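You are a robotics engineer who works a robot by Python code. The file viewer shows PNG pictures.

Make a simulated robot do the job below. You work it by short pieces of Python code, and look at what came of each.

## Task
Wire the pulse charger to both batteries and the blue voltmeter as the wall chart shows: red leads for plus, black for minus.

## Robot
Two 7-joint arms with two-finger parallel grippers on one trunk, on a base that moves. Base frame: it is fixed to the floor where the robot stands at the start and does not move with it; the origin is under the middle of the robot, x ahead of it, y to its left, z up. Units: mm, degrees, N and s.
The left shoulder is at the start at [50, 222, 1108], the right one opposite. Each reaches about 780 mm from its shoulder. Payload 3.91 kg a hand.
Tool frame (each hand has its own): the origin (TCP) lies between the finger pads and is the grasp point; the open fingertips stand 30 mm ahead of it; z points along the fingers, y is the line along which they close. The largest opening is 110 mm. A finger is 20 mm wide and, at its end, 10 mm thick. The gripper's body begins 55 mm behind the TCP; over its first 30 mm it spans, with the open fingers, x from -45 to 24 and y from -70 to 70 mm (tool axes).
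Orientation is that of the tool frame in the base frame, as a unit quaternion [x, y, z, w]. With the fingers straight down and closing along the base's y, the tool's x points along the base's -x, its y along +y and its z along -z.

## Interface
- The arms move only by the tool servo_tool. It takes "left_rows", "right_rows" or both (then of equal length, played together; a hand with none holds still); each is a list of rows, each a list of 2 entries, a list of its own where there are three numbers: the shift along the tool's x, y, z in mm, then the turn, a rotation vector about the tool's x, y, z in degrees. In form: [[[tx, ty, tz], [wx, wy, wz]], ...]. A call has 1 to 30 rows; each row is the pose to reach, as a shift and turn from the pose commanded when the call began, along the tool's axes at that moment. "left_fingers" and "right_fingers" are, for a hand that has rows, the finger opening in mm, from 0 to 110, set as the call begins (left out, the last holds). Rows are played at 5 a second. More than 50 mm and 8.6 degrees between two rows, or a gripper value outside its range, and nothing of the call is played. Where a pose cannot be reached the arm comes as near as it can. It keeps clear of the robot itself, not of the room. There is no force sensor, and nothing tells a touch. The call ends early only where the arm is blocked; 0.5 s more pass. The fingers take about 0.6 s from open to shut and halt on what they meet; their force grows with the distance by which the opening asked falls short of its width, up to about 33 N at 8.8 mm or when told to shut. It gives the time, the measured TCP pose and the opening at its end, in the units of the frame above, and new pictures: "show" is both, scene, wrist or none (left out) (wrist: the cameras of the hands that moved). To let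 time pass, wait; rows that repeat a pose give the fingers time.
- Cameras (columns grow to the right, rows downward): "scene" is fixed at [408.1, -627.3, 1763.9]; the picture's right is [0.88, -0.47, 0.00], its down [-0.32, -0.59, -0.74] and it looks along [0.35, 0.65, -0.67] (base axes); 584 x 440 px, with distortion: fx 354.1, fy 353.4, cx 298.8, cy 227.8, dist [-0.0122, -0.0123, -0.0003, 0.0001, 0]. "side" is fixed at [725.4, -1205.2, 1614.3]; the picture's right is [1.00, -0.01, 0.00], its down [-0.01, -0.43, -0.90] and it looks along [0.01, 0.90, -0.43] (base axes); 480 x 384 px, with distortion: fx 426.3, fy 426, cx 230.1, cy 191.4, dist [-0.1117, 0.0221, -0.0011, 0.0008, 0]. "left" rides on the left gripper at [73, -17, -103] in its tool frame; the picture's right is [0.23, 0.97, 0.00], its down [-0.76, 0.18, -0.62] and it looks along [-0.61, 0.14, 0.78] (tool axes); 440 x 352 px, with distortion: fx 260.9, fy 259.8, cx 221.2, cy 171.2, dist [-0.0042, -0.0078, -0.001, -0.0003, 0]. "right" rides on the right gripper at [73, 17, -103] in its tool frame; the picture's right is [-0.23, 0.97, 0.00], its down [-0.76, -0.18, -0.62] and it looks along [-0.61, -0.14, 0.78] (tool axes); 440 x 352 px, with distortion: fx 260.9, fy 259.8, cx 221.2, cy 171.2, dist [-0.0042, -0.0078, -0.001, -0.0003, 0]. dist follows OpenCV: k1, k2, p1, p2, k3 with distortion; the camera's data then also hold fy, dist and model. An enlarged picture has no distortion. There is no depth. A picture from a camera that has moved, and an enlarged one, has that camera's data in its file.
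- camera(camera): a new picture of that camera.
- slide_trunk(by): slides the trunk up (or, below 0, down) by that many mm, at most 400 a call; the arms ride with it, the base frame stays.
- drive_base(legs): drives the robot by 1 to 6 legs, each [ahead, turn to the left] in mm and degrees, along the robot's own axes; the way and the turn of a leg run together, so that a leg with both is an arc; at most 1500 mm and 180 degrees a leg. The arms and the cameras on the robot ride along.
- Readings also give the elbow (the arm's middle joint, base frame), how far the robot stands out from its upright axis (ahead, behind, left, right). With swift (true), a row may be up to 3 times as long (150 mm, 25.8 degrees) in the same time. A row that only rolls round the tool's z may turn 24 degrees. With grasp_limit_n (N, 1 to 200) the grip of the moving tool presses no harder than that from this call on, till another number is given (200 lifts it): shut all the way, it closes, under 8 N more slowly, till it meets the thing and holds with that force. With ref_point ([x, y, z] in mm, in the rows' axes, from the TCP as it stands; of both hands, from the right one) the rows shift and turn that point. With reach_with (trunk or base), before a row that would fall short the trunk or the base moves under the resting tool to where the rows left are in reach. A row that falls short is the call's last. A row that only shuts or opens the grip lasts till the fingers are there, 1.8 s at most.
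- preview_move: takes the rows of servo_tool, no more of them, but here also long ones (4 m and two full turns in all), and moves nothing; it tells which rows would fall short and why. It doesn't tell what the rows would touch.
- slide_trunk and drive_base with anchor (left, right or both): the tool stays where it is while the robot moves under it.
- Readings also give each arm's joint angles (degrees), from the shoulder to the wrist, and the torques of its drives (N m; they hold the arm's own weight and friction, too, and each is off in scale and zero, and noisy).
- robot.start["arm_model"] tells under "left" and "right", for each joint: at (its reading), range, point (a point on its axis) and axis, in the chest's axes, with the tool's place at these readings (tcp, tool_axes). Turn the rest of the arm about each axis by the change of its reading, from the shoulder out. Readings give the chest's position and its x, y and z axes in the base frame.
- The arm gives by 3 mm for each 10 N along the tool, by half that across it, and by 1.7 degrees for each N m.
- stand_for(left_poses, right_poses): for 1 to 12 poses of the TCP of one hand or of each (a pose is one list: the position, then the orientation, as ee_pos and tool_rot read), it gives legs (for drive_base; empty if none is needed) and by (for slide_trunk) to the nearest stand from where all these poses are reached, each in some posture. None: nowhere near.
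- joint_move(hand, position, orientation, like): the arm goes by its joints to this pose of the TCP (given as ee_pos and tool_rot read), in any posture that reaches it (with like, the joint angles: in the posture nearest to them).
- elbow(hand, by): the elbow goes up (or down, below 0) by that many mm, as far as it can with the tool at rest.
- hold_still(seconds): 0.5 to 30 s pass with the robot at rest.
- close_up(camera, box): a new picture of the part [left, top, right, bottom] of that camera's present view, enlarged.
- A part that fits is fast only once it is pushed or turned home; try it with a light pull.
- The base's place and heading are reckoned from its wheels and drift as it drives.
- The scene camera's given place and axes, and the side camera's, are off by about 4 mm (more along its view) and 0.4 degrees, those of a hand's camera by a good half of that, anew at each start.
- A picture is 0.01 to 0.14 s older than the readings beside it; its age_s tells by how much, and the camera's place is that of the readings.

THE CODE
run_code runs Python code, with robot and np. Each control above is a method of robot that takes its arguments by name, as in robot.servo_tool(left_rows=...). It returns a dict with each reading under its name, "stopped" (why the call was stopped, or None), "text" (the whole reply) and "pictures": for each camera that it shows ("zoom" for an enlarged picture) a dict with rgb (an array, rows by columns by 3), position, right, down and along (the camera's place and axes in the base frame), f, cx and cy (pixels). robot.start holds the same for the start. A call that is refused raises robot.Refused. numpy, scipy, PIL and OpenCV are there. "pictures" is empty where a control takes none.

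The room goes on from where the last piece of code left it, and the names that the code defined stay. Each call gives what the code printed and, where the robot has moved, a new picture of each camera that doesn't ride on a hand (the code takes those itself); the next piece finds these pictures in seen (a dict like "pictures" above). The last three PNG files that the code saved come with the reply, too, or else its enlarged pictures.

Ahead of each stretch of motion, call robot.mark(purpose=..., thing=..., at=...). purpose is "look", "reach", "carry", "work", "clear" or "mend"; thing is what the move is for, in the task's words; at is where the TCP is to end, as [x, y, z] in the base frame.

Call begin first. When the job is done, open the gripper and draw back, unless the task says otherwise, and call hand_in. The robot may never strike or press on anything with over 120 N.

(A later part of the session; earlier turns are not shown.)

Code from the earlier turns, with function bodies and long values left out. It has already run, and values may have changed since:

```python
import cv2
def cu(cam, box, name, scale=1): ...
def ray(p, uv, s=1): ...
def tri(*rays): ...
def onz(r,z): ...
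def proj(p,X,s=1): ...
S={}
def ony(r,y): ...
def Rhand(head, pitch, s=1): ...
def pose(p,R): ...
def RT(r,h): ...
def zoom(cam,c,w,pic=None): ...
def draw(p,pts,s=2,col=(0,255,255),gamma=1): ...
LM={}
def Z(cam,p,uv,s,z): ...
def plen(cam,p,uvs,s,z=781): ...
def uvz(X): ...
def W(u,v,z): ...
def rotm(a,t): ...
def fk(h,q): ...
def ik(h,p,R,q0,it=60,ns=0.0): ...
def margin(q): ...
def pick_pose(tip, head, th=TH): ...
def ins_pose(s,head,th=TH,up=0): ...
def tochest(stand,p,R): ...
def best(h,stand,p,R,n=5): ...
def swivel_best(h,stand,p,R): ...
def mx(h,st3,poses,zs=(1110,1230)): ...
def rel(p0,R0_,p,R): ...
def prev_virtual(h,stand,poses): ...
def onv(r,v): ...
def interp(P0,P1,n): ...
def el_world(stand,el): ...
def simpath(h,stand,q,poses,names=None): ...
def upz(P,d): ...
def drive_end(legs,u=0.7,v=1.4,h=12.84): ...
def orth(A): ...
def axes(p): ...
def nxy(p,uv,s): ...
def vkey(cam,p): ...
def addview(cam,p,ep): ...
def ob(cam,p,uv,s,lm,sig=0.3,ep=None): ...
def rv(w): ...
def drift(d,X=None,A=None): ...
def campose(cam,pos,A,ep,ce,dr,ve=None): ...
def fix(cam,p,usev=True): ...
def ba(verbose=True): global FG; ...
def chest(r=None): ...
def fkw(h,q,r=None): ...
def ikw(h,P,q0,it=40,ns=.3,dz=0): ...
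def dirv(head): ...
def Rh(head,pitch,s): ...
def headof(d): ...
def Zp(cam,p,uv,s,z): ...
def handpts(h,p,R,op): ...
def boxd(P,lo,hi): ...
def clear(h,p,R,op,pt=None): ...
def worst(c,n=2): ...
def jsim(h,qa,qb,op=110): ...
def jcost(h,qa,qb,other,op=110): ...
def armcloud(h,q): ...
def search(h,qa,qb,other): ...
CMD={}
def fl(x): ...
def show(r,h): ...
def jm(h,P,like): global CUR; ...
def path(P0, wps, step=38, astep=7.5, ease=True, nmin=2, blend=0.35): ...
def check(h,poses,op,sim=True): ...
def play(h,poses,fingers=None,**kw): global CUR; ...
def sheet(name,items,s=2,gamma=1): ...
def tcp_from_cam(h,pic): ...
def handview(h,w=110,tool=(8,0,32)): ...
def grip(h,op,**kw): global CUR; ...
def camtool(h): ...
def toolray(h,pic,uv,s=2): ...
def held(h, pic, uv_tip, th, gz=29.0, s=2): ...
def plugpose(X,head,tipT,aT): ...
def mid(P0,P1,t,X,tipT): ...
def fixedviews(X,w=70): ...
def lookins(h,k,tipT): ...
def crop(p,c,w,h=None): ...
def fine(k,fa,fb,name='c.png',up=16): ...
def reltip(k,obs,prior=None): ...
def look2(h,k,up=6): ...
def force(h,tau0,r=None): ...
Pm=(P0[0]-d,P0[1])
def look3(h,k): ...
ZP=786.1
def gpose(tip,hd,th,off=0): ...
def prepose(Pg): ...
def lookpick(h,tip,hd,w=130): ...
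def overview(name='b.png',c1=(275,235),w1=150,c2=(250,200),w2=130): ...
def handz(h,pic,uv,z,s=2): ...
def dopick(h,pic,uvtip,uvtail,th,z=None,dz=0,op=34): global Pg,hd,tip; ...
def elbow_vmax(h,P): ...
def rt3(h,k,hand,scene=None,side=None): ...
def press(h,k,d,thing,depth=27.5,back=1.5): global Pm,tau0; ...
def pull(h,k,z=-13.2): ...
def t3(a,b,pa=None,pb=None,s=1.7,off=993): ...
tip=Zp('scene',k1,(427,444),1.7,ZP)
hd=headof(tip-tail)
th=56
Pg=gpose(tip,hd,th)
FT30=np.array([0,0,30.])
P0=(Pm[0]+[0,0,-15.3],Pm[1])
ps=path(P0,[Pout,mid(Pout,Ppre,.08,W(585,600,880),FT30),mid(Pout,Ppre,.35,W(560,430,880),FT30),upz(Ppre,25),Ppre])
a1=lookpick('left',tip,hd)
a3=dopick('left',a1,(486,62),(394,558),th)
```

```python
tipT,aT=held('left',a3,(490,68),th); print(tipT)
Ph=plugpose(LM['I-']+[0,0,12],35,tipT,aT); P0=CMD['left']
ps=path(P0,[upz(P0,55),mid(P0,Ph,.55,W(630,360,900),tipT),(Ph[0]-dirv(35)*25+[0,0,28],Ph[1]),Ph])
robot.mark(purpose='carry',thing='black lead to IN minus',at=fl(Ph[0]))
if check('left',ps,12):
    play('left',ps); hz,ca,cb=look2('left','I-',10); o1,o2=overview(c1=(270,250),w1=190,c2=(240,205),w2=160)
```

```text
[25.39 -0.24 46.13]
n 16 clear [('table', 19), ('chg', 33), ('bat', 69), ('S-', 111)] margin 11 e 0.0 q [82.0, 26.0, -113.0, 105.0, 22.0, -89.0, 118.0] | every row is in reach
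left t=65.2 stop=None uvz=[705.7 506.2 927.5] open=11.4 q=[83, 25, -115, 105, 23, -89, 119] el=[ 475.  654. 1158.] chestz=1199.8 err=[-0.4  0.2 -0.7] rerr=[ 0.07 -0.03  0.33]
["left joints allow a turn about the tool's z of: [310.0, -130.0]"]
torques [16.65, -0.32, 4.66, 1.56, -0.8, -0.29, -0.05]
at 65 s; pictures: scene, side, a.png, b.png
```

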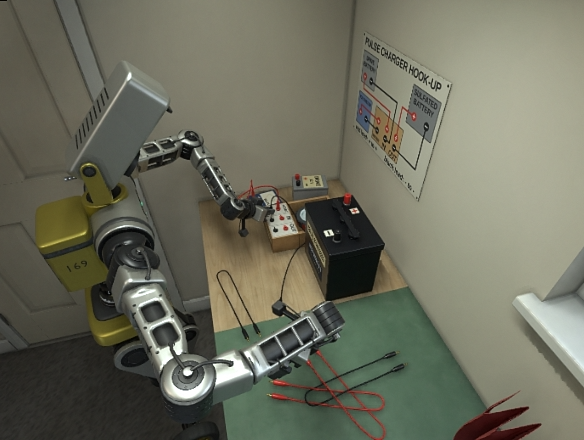

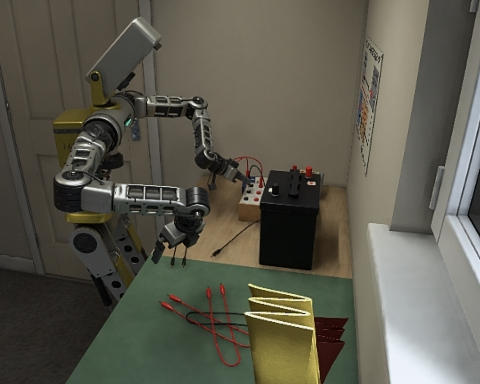

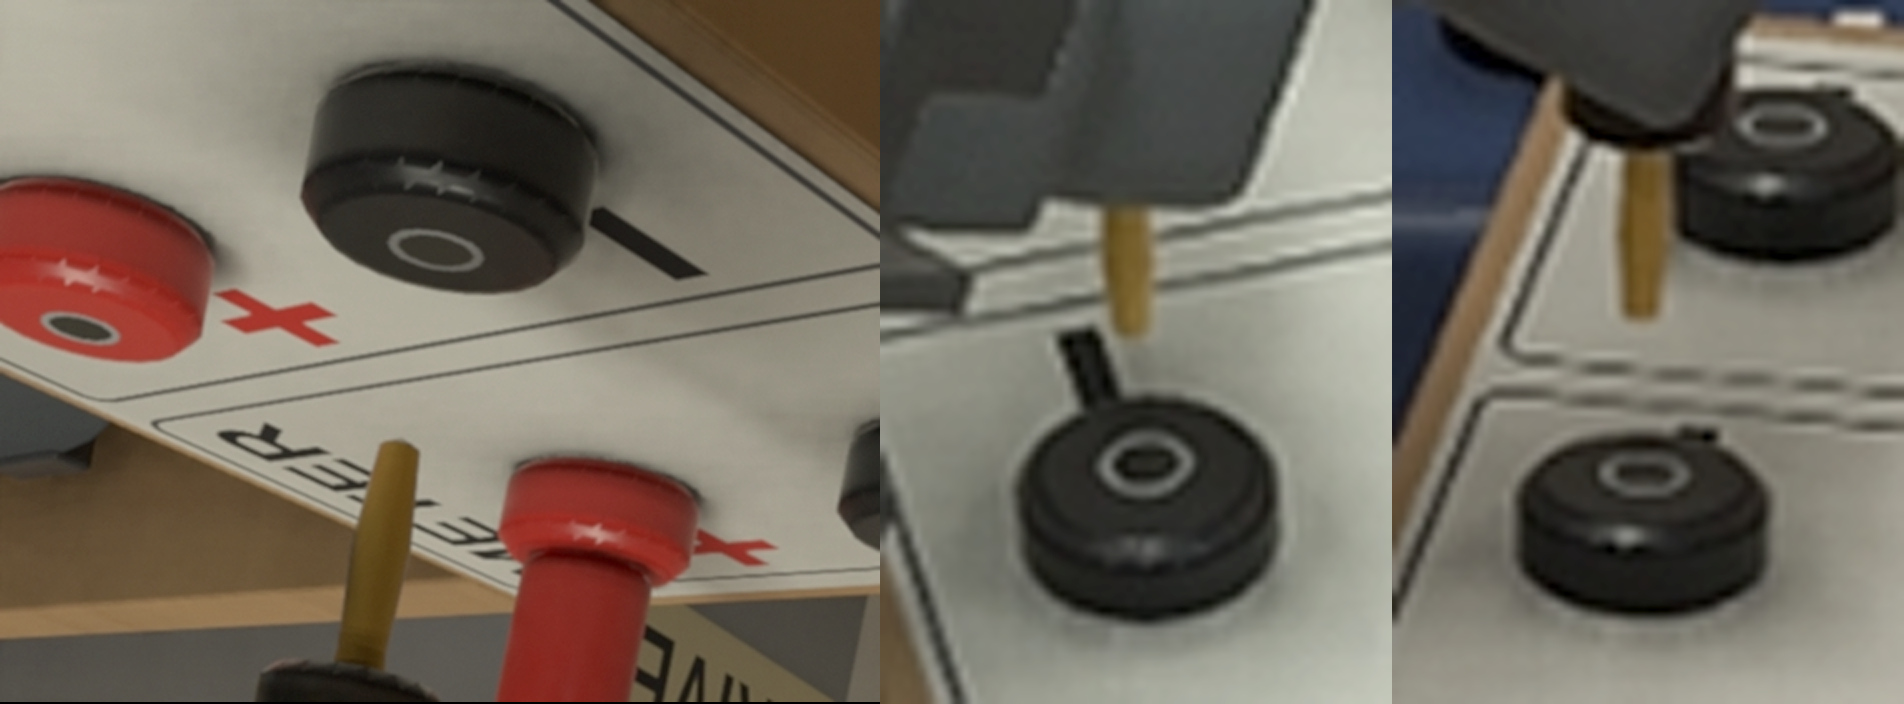

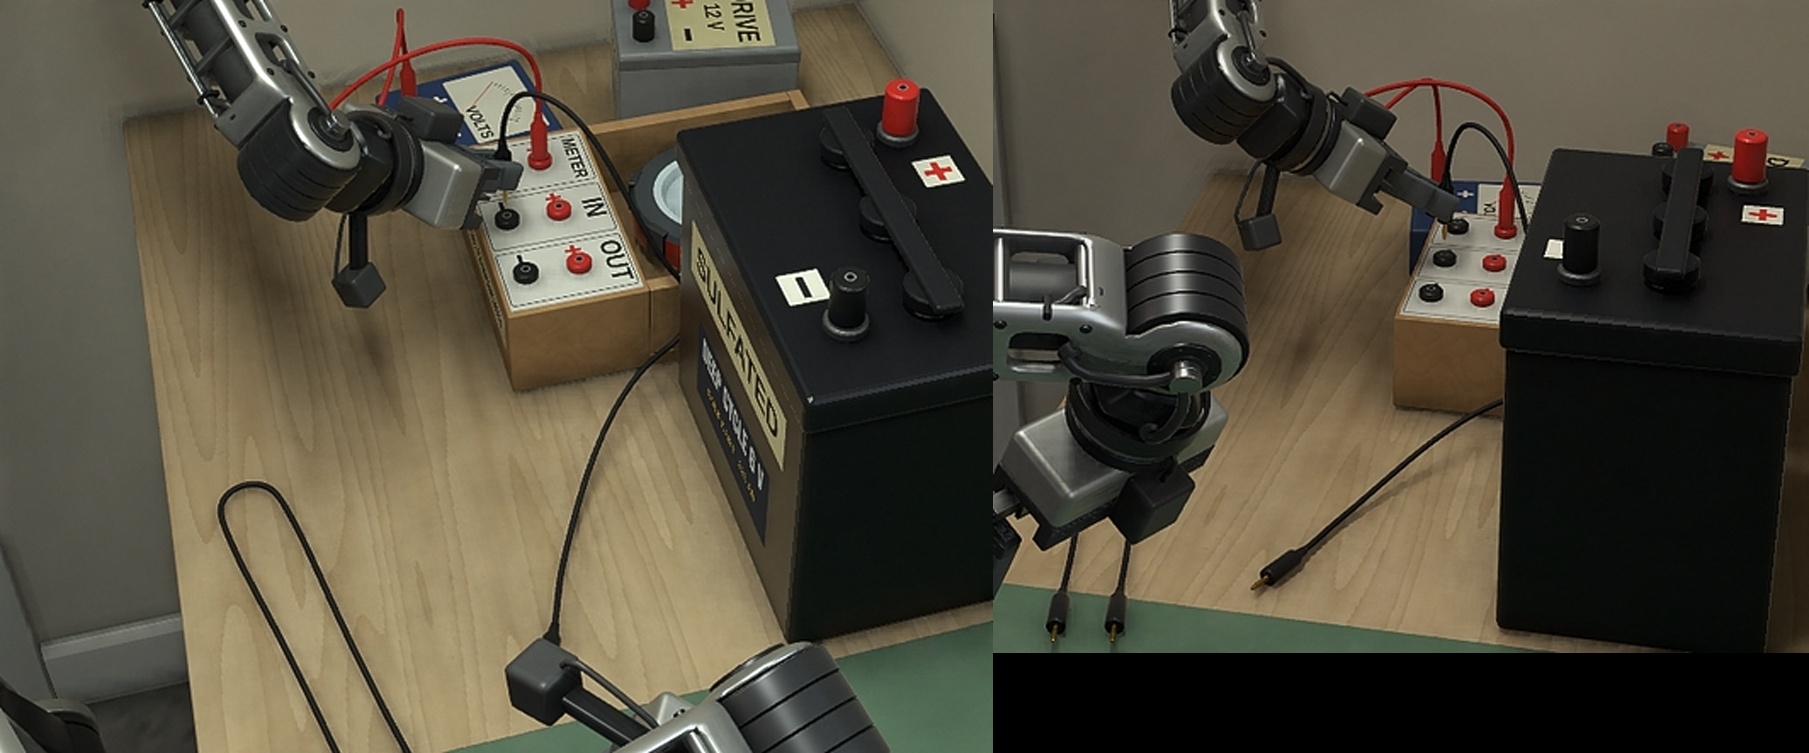

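```python
ob('left',hz,(79,328),2,'I+',.2)
d=rt3('left','I-',((400,444),(436,250)),((1131,332),(1146,463)),((1641,315),(1644,473)))
if np.linalg.norm(d[:2])<2.5:
    press('left','I-',d,'black plug into IN minus'); hz=look3('left','I-')
```

```text
by kinematics [ 0.  0. 12.] tipT now [25.48 -0.22 46.18]
tip-socket uvz [-0.49 -0.34 12.8 ] res [0.03, 0.18, 0.12]
left t=67.6 stop=None uvz=[705.5 505.6 899.2] open=11.4 q=[79, 23, -116, 101, 18, -87, 122] el=[ 476.  649. 1137.] chestz=1202.1 err=[ 0.1  0.2 11.3] rerr=[ 0.61 -1.25  0.34]
["left joints allow a turn about the tool's z of: [320.0, -120.0]"]
F [-3.35  1.74 25.23]
at 68 s; pictures: scene, side, a.png
```

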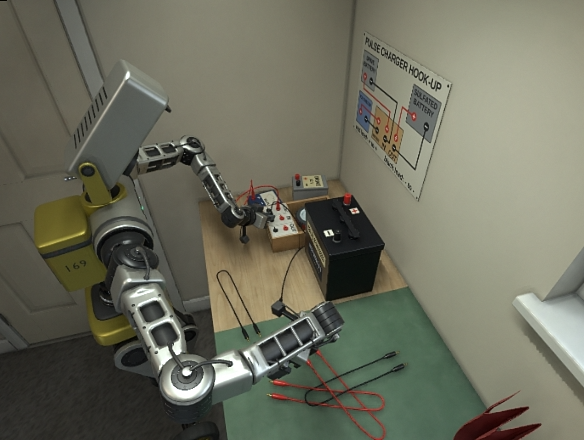

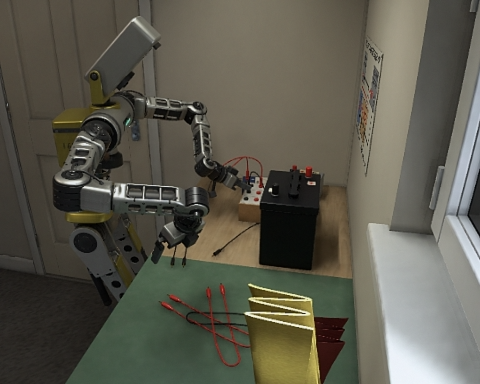

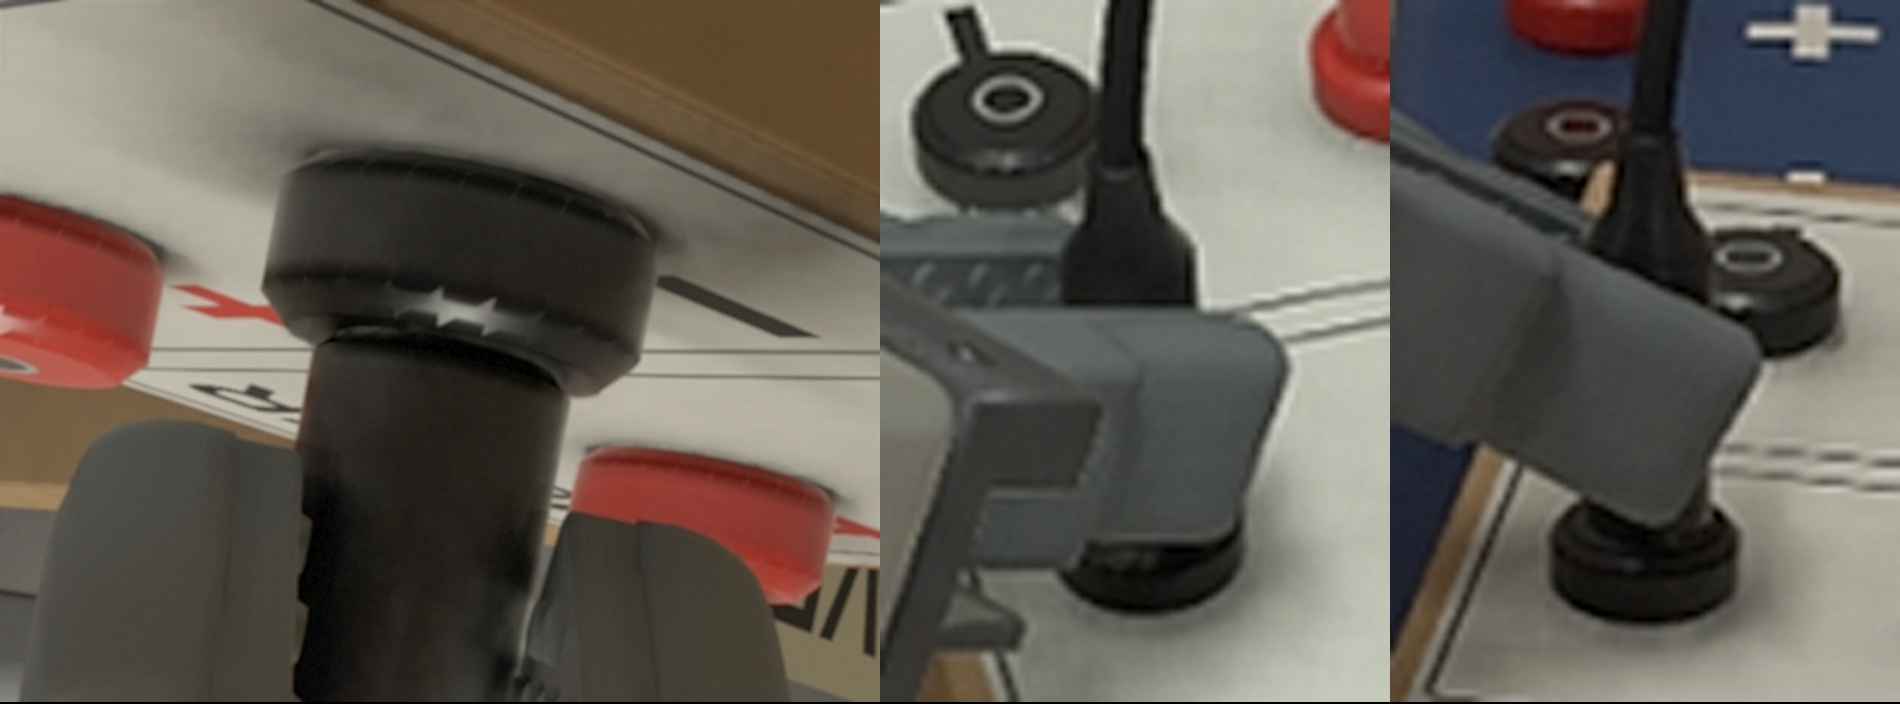

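```python
hz=pull('left','I-',-13.5)
k1=zoom('scene',(283,295),97); k2=zoom('side',(228,245),80)
Rr=robot.camera(camera='right')['pictures']['right']
sheet('b.png',[('scene',k1,[]),('side',k2,[])],s=1.7)
sheet('c.png',[('right',Rr,[W(660,160,786)])],s=2.5)
```

```text
left t=68.4 stop=None uvz=[707.  507.1 898.8] open=11.4 q=[81, 24, -117, 102, 20, -86, 122] el=[ 477.  650. 1146.] chestz=1198.1 err=[ 0.4  0.8 -3.1] rerr=[-0.08 -0.04 -0.14]
["left joints allow a turn about the tool's z of: [320.0, -120.0]"]
F [ 1.92 -0.31 -5.44]
at 68 s; pictures: scene, side, a.png, b.png, c.png
```

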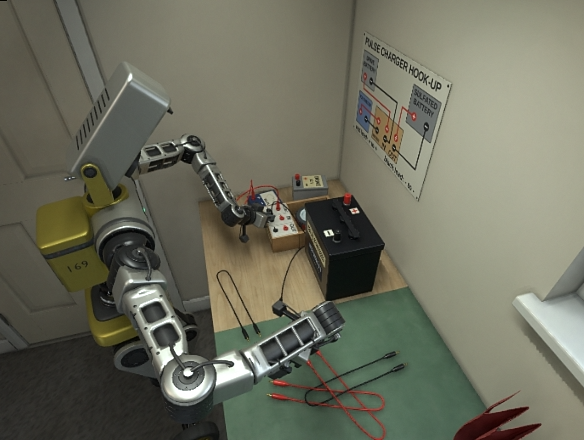

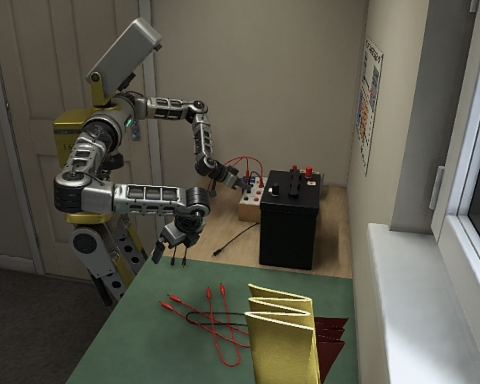

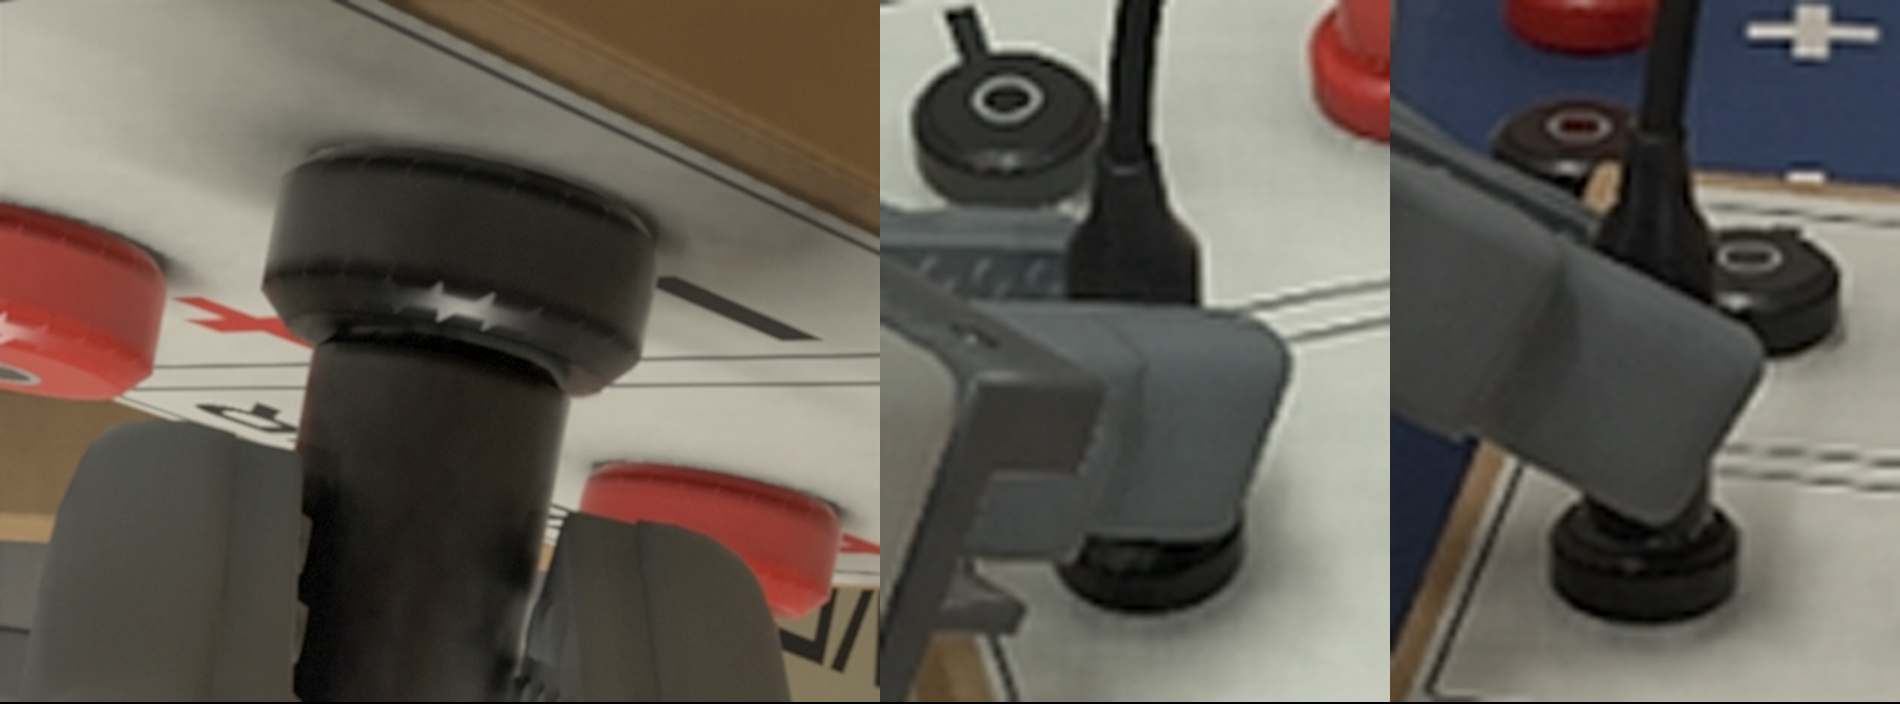

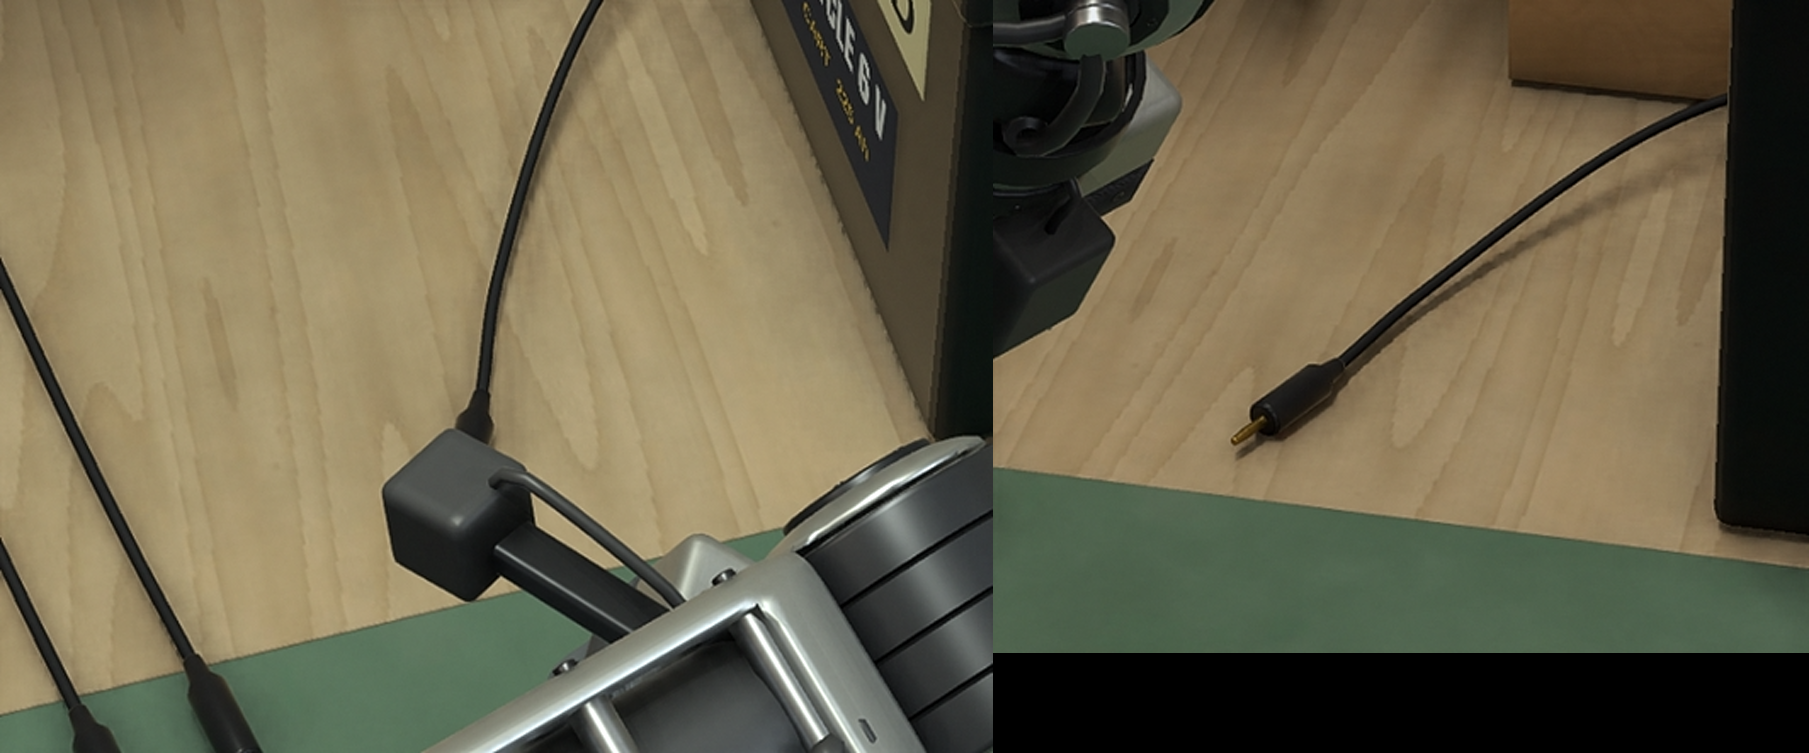

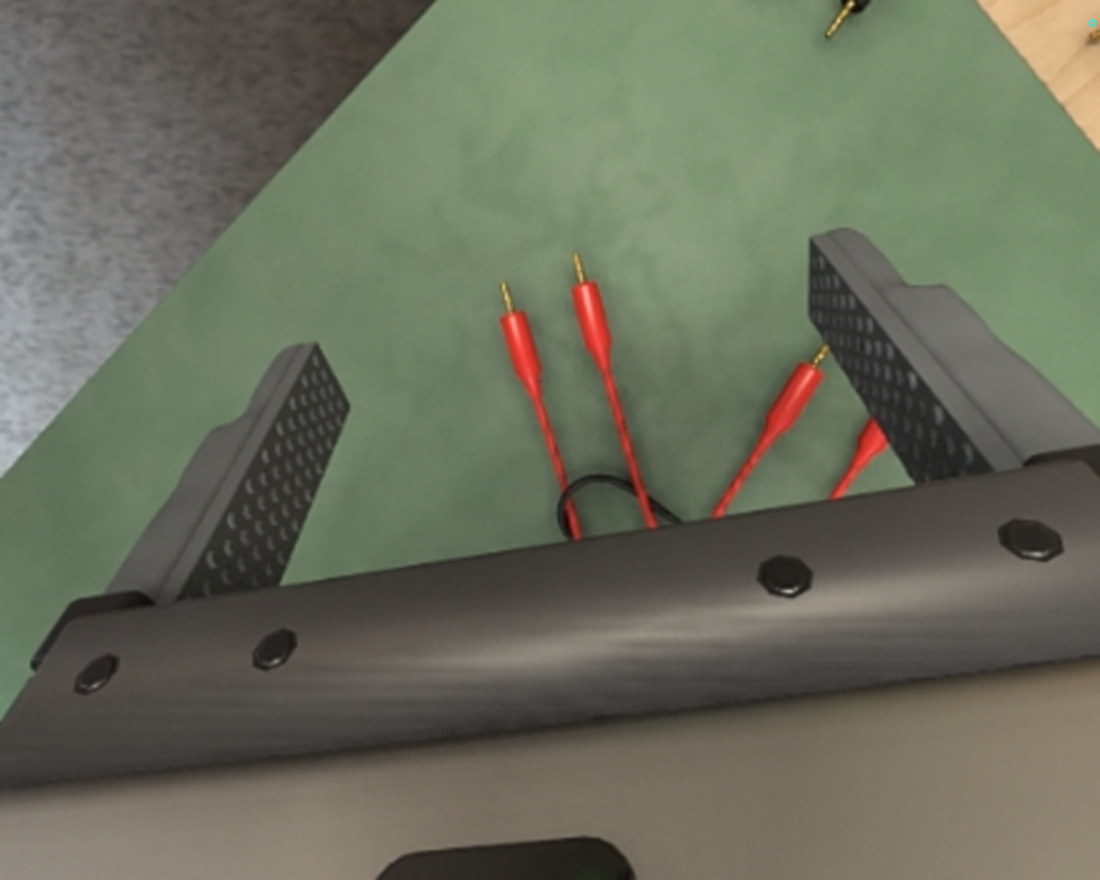

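```python
so=ba(False)
print(t3((483,392),(1338,365),k1,k2))
tail=Zp('side',k2,(1338-993,365),1.7,ZP); tip=Zp('side',k2,(1233-993,442),1.7,ZP); hd=headof(tip-tail); print(uvz(tip),uvz(tail),hd,np.linalg.norm(tip-tail))
th=56; Pg=gpose(tip,hd,th); Ppre=prepose(Pg)
P0=(Pm[0]+[0,0,-15.3],Pm[1]); Pout=(P0[0]-P0[1][:,2]*50+[0,0,5],P0[1])
ps=path(P0,[Pout,mid(Pout,Ppre,.4,W(640,380,900),FT30),upz(Ppre,25),Ppre]); check('left',ps+[Pg],34)
for dz in (0,-50,-90):
    q,e,pt=ikw('left',Pg,[56,-14,-80,41,90,-81,79],dz=dz); print(dz,q.round(),round(e,1))
    for hh in (0,15,30):
        P=plugpose(LM['D-']+[0,0,-27],hh,tipT,aT); q,e,pt=ikw('left',P,[70,30,-90,50,20,-40,80],dz=dz); print('  D-',hh,q.round(),round(e,1),uvz(pt[3]).round(),worst(clear('left',*upz(P,12),12,pt),3))
```

```text
(array([689., 208., 787.]), [0.3, 0.3])
[664.54 157.35 786.1 ] [688.09 210.02 786.1 ] -114.08653141831002 57.69354576618501
n 17 clear [('table', 0), ('chg', 17), ('bat', 37), ('S-', 77)] margin 6 e 0.0 q [58.0, -16.0, -78.0, 31.0, 92.0, -71.0, 90.0] | every row is in reach
0 [ 59. -16. -80.  31.  93. -71.  90.] 0.0
  D- 0 [ 74.  37. -95.  54.  74. -15.  16.] 0.0 [ 427.  698. 1127.] [('drv', 7), ('wall', 68), ('chg', 71)]
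  D- 15 [ 69.  35. -84.  60.  32. -31.  58.] 0.0 [ 429.  688. 1106.] [('drv', 7), ('chg', 44), ('volt', 75)]
  D- 30 [ 68.  28. -82.  58.  20. -47.  74.] 0.0 [ 449.  663. 1097.] [('drv', 7), ('chg', 43), ('volt', 88)]
-50 [ 63. -11. -80.  45.  95. -73. 100.] 0.0
  D- 0 [ 77.  40. -90.  61.  71. -23.  18.] 0.0 [ 418.  710. 1093.] [('drv', 7), ('wall', 64), ('chg', 71)]
  D- 15 [ 73.  38. -84.  65.  37. -37.  54.] 0.0 [ 425.  700. 1079.] [('drv', 7), ('chg', 44), ('wall', 74)]
  D- 30 [ 72.  31. -81.  64.  25. -52.  70.] 0.0 [ 447.  677. 1071.] [('drv', 7), ('chg', 43), ('volt', 88)]
-90 [ 67.  -8. -80.  51.  97. -75. 105.] 0.0
  D- 0 [ 80.  42. -88.  64.  71. -28.  17.] 0.0 [ 414.  717. 1069.] [('drv', 7), ('wall', 58), ('chg', 71)]
  D- 15 [ 77.  39. -83.  69.  41. -41.  51.] 0.0 [ 424.  706. 1057.] [('drv', 7), ('chg', 44), ('wall', 68)]
  D- 30 [ 77.  33. -81.  67.  29. -55.  67.] 0.0 [ 446.  684. 1050.] [('drv', 7), ('chg', 43), ('volt', 88)]
at 68 s; pictures: scene, side
```

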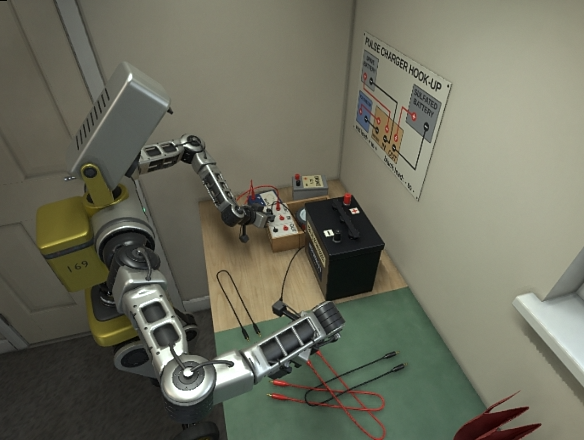

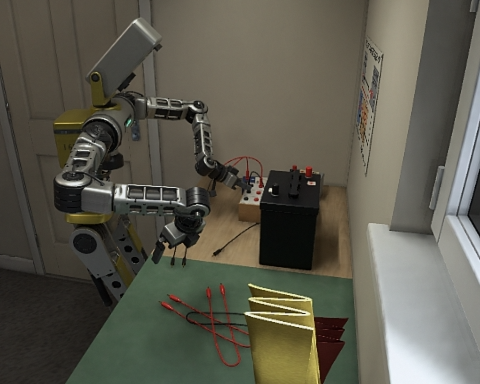

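```python
robot.mark(purpose='clear',thing='black plug in IN minus',at=fl(Pout[0]))
play('left',[P0,P0],34)
robot.mark(purpose='reach',thing='other plug of the black lead',at=fl(Pg[0]))
play('left',ps)
a1=lookpick('left',tip,hd)
```

```text
left t=69.1 stop=None uvz=[707.  506.5 901.4] open=34.5 q=[81, 24, -117, 102, 21, -86, 121] el=[ 475.  649. 1145.] chestz=1198.6 err=[0.4 0.2 1.3] rerr=[-0.28  0.16 -0.2 ]
["left joints allow a turn about the tool's z of: [320.0, -120.0]"]
left t=72.7 stop=None uvz=[688.7 213.1 861.1] open=34.5 q=[60, -10, -72, 45, 87, -78, 98] el=[ 496.  471. 1060.] chestz=1198.2 err=[-0.6  0.3  0.2] rerr=[ 0.18  0.05 -0.09]
["left joints allow a turn about the tool's z of: [270.0, -70.0]"]
at 73 s; pictures: scene, side, a.png
```

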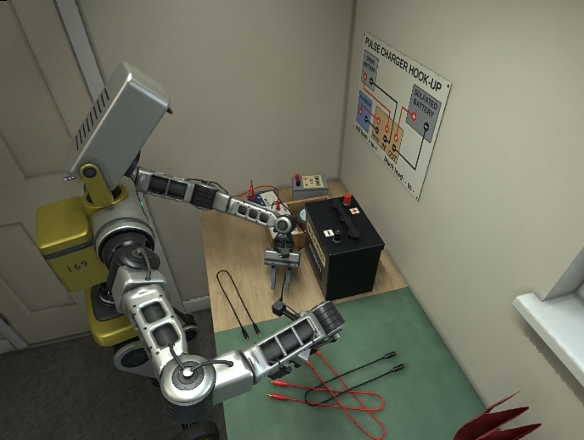

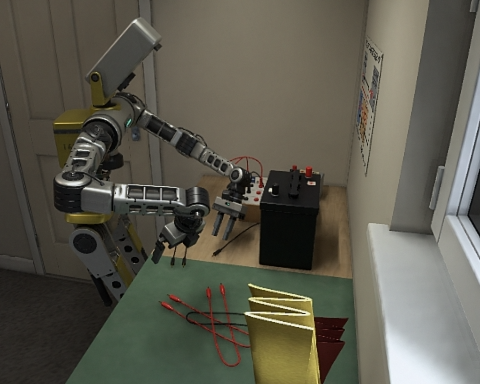

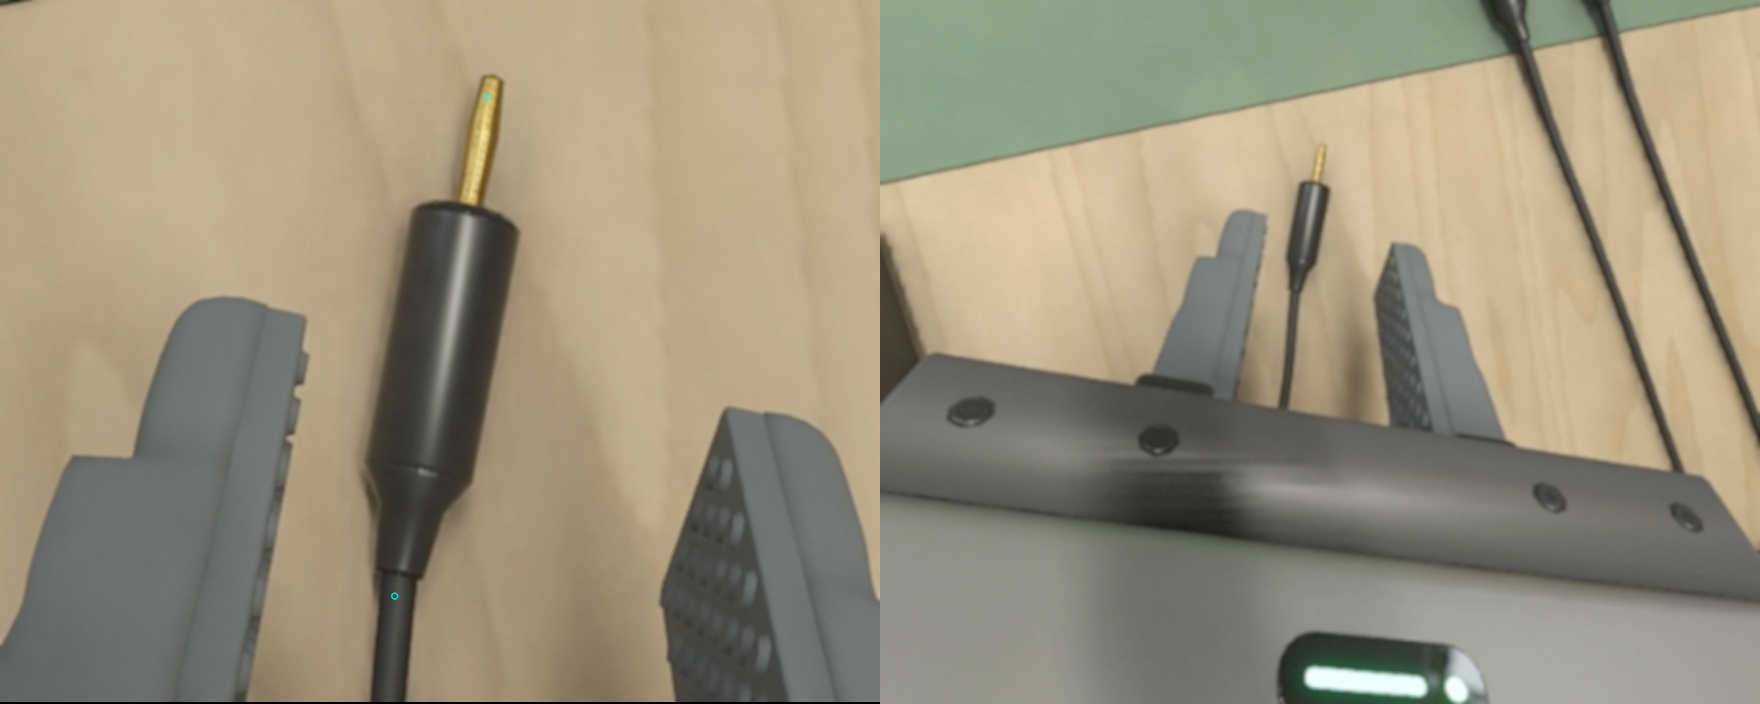

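```python
a3=dopick('left',a1,(492,77),(399,572),th)
tipT,aT=held('left',a3,(490,67),th); print(tipT)
Ph=plugpose(LM['D-']+[0,0,12],10,tipT,aT); P0=CMD['left']
Pab=plugpose(W(865,690,1030),10,tipT,aT)
ps=path(P0,[upz(P0,70),mid(P0,Ph,.45,W(650,340,990),tipT),mid(P0,Ph,.85,W(720,540,1075),tipT),Pab]); check('left',ps,12)
print(max(elbow_vmax('left',P) for P in ps+[Ph]))
```

```text
tip [665.87 153.68 786.1 ] hd -114.1 len 56.8
n 5 clear [('table', 0), ('bat', 38), ('S-', 74), ('chg', 109)] margin 4 e 0.0 q [58.0, -18.0, -75.0, 28.0, 89.0, -72.0, 89.0] | every row is in reach
left t=74.0 stop=None uvz=[684.8 196.1 810.8] open=34.2 q=[57, -18, -72, 28, 85, -73, 89] el=[ 486.  433. 1051.] chestz=1198.3 err=[-0.1 -0.2  1.2] rerr=[ 0.12 -0.    0.08]
["left joints allow a turn about the tool's z of: [260.0, -80.0]"]
left t=74.5 stop=None uvz=[684.1 196.6 809.6] open=11.3 q=[57, -18, -72, 30, 85, -73, 90] el=[ 489.  431. 1053.] chestz=1198.3 err=[-0.8  0.2 -0. ] rerr=[ 0.11 -0.15  0.13]
["left joints allow a turn about the tool's z of: [260.0, -80.0]"]
[25.43 -0.24 46.16]
n 21 clear [('table', 20), ('wall', 36), ('bat', 41), ('S-', 74)] margin 7 e 0.0 q [88.0, 45.0, -89.0, 76.0, 54.0, -42.0, 44.0] | every row is in reach
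738.1262463620845
at 75 s; pictures: scene, side, a.png
```

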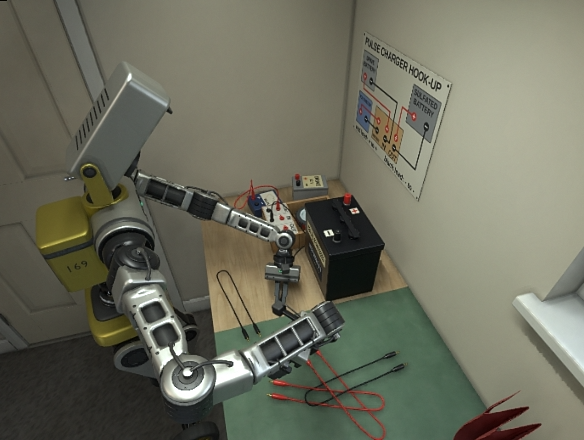

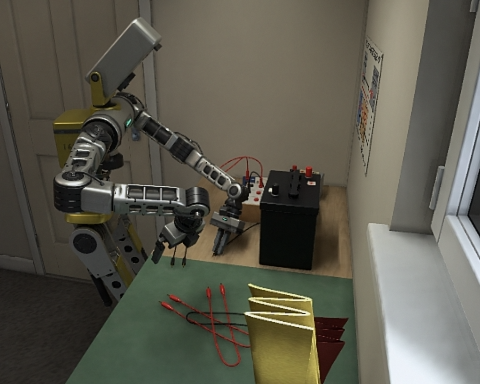

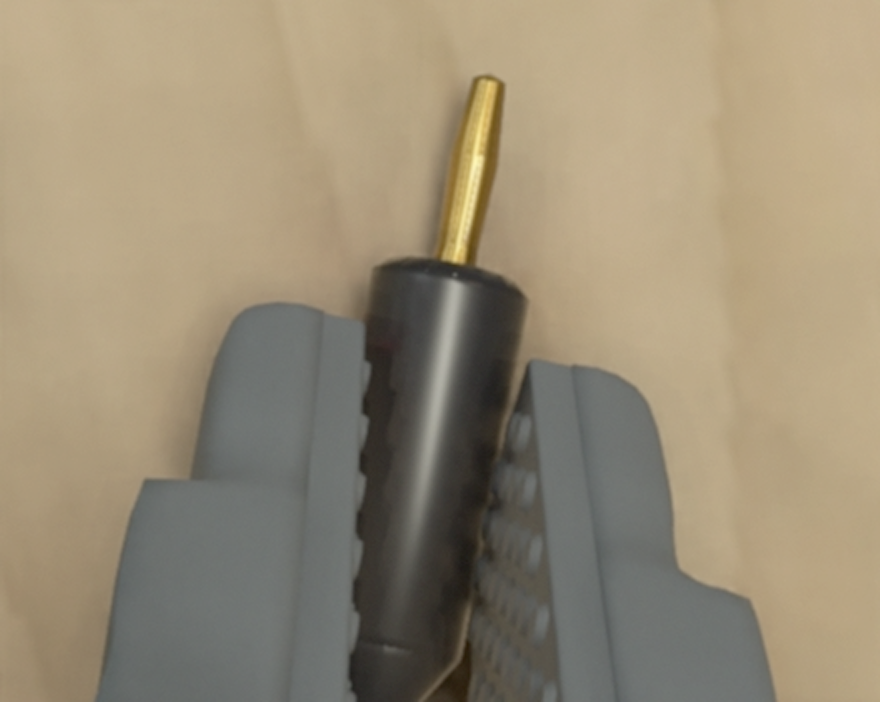

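```python
tipT,aT=held('left',a3,(488,78),th); print(tipT)
Ph=plugpose(LM['D-']+[0,0,12],10,tipT,aT)
robot.mark(purpose='carry',thing='black lead to drive battery minus',at=fl(Ph[0]))
play('left',ps)
o1,o2=overview(c1=(280,185),w1=170,c2=(255,160),w2=140)
Lh=robot.camera(camera='left')['pictures']['left']; sheet('a.png',[('left',Lh,[LM[k] for k in S])])
```

```text
[24.72 -0.24 45.67]
left t=79.2 stop=None uvz=[ 840.5  685.3 1074.6] open=11.2 q=[84, 45, -83, 76, 51, -44, 42] el=[ 406.  728. 1176.] chestz=1199.5 err=[-0.8 -0.7 -2.3] rerr=[ 0.29 -0.31  0.23]
["left joints allow a turn about the tool's z of: [250.0, -210.0]"]
Traceback (most recent call last):
  File "code61", line 7, in <module>
    Lh=robot.camera(camera='left')['pictures']['left']; sheet('a.png',[('left',Lh,[LM[k] for k in S])])
                                                        ~~~~~^^^^^^^^^^^^^^^^^^^^^^^^^^^^^^^^^^^^^^^^^^
  File "code27", line 3, in sheet
    ims=[draw(fix(c,p),pts,s,gamma=gamma) for c,p,pts in items]; H=max(i.shape[0] for i in ims)
         ~~~~^^^^^^^^^^^^^^^^^^^^^^^^^^^^
  File "code8", line 14, in draw
    u=proj(p,X,s); cv2.circle(im,(int(round(u[0]*16)),int(round(u[1]*16))),3*16,col,1,cv2.LINE_AA,4)
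                   ~~~~~~~~~~^^^^^^^^^^^^^^^^^^^^^^^^^^^^^^^^^^^^^^^^^^^^^^^^^^^^^^^^^^^^^^^^^^^^^^^
cv2.error: OpenCV(4.12.0) :-1: error: (-5:Bad argument) in function 'circle'
> Overload resolution failed:
>  - Can't parse 'center'. Sequence item with index 1 has a wrong type
>  - Can't parse 'center'. Sequence item with index 1 has a wrong type
at 79 s; pictures: scene, side, b.png
```

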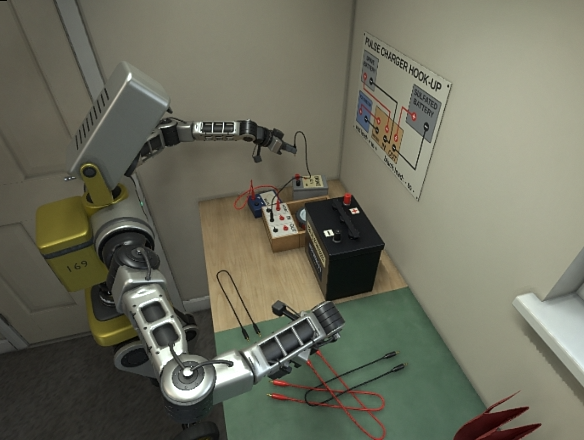

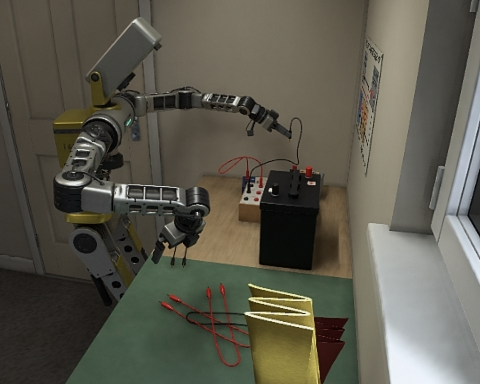

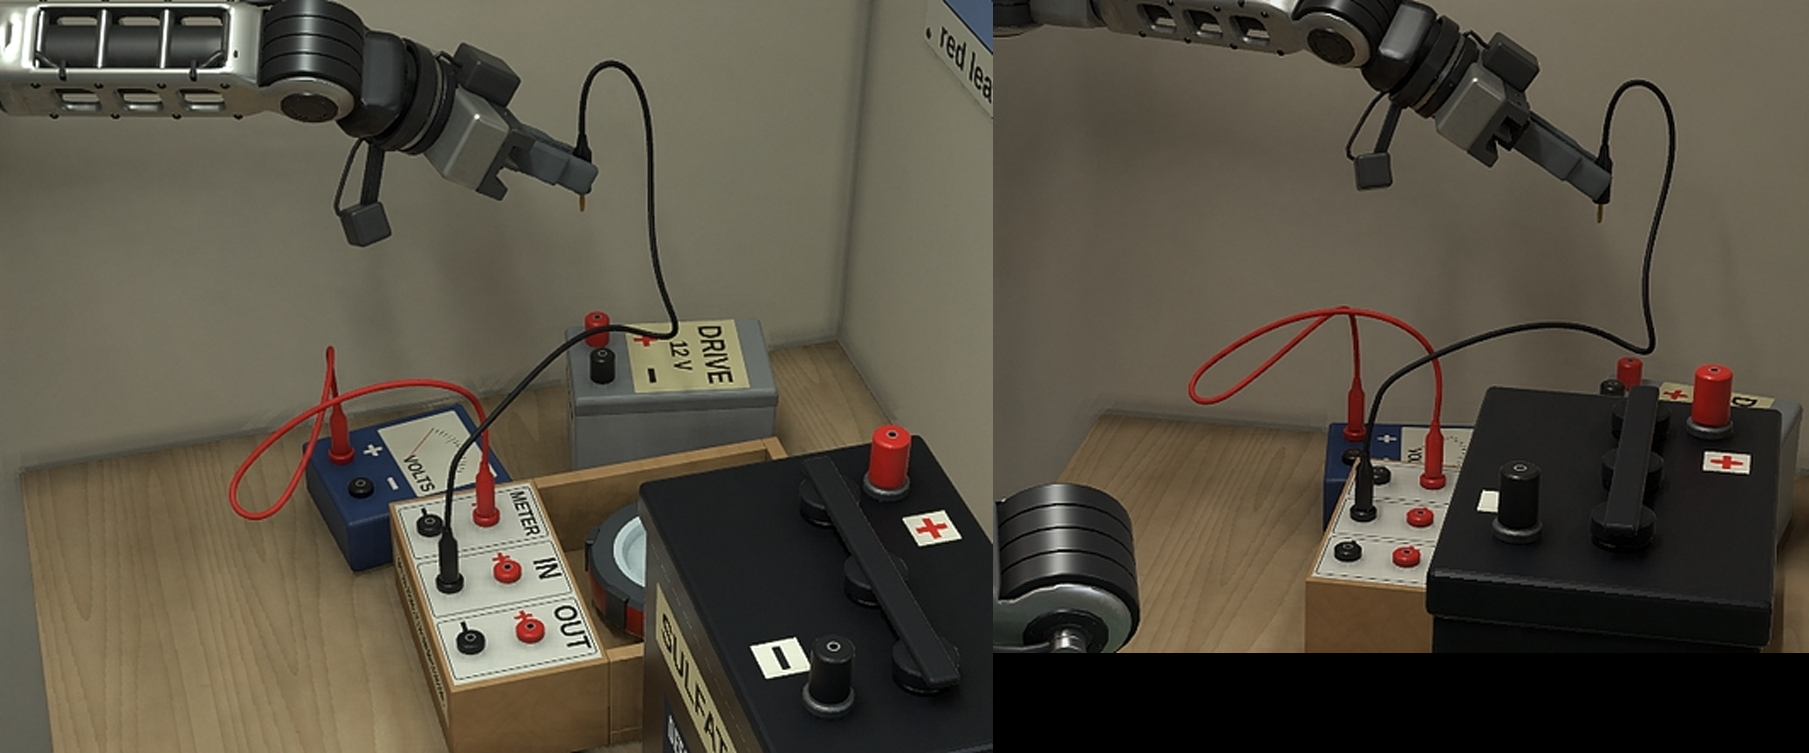

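```python
def draw(p,pts,s=2,col=(0,255,255),gamma=1):
    im=cv2.resize(p['rgb'],None,fx=s,fy=s,interpolation=cv2.INTER_CUBIC)
    if gamma!=1: im=(255*(im/255.)**gamma).astype(np.uint8)
    for X in pts:
        u=proj(p,X,s)
        if np.abs(u).max()<3000: cv2.circle(im,(int(round(u[0]*16)),int(round(u[1]*16))),3*16,col,1,cv2.LINE_AA,4)
    return im
ps=path(CMD['left'],[upz(Ph,40),Ph],step=30)
if check('left',ps,12):
    play('left',ps); hz,ca,cb=look2('left','D-',10); o1,o2=overview(c1=(280,185),w1=170,c2=(255,160),w2=140)
```

```text
n 6 clear [('drv', 34), ('wall', 53), ('chg', 74), ('volt', 101)] margin 60 e 0.0 q [72.0, 38.0, -83.0, 63.0, 43.0, -30.0, 44.0] | every row is in reach
left t=81.1 stop=None uvz=[856.3 691.6 962.1] open=11.2 q=[72, 38, -83, 64, 42, -31, 46] el=[ 422.  704. 1125.] chestz=1199.5 err=[-0.9 -1.1 -0.1] rerr=[ 0.16 -0.18  0.18]
["left joints allow a turn about the tool's z of: [290.0, -280.0]"]
torques [20.11, 0.58, 4.76, 1.51, -0.08, 0.41, -0.08]
at 82 s; pictures: scene, side, a.png, b.png
```

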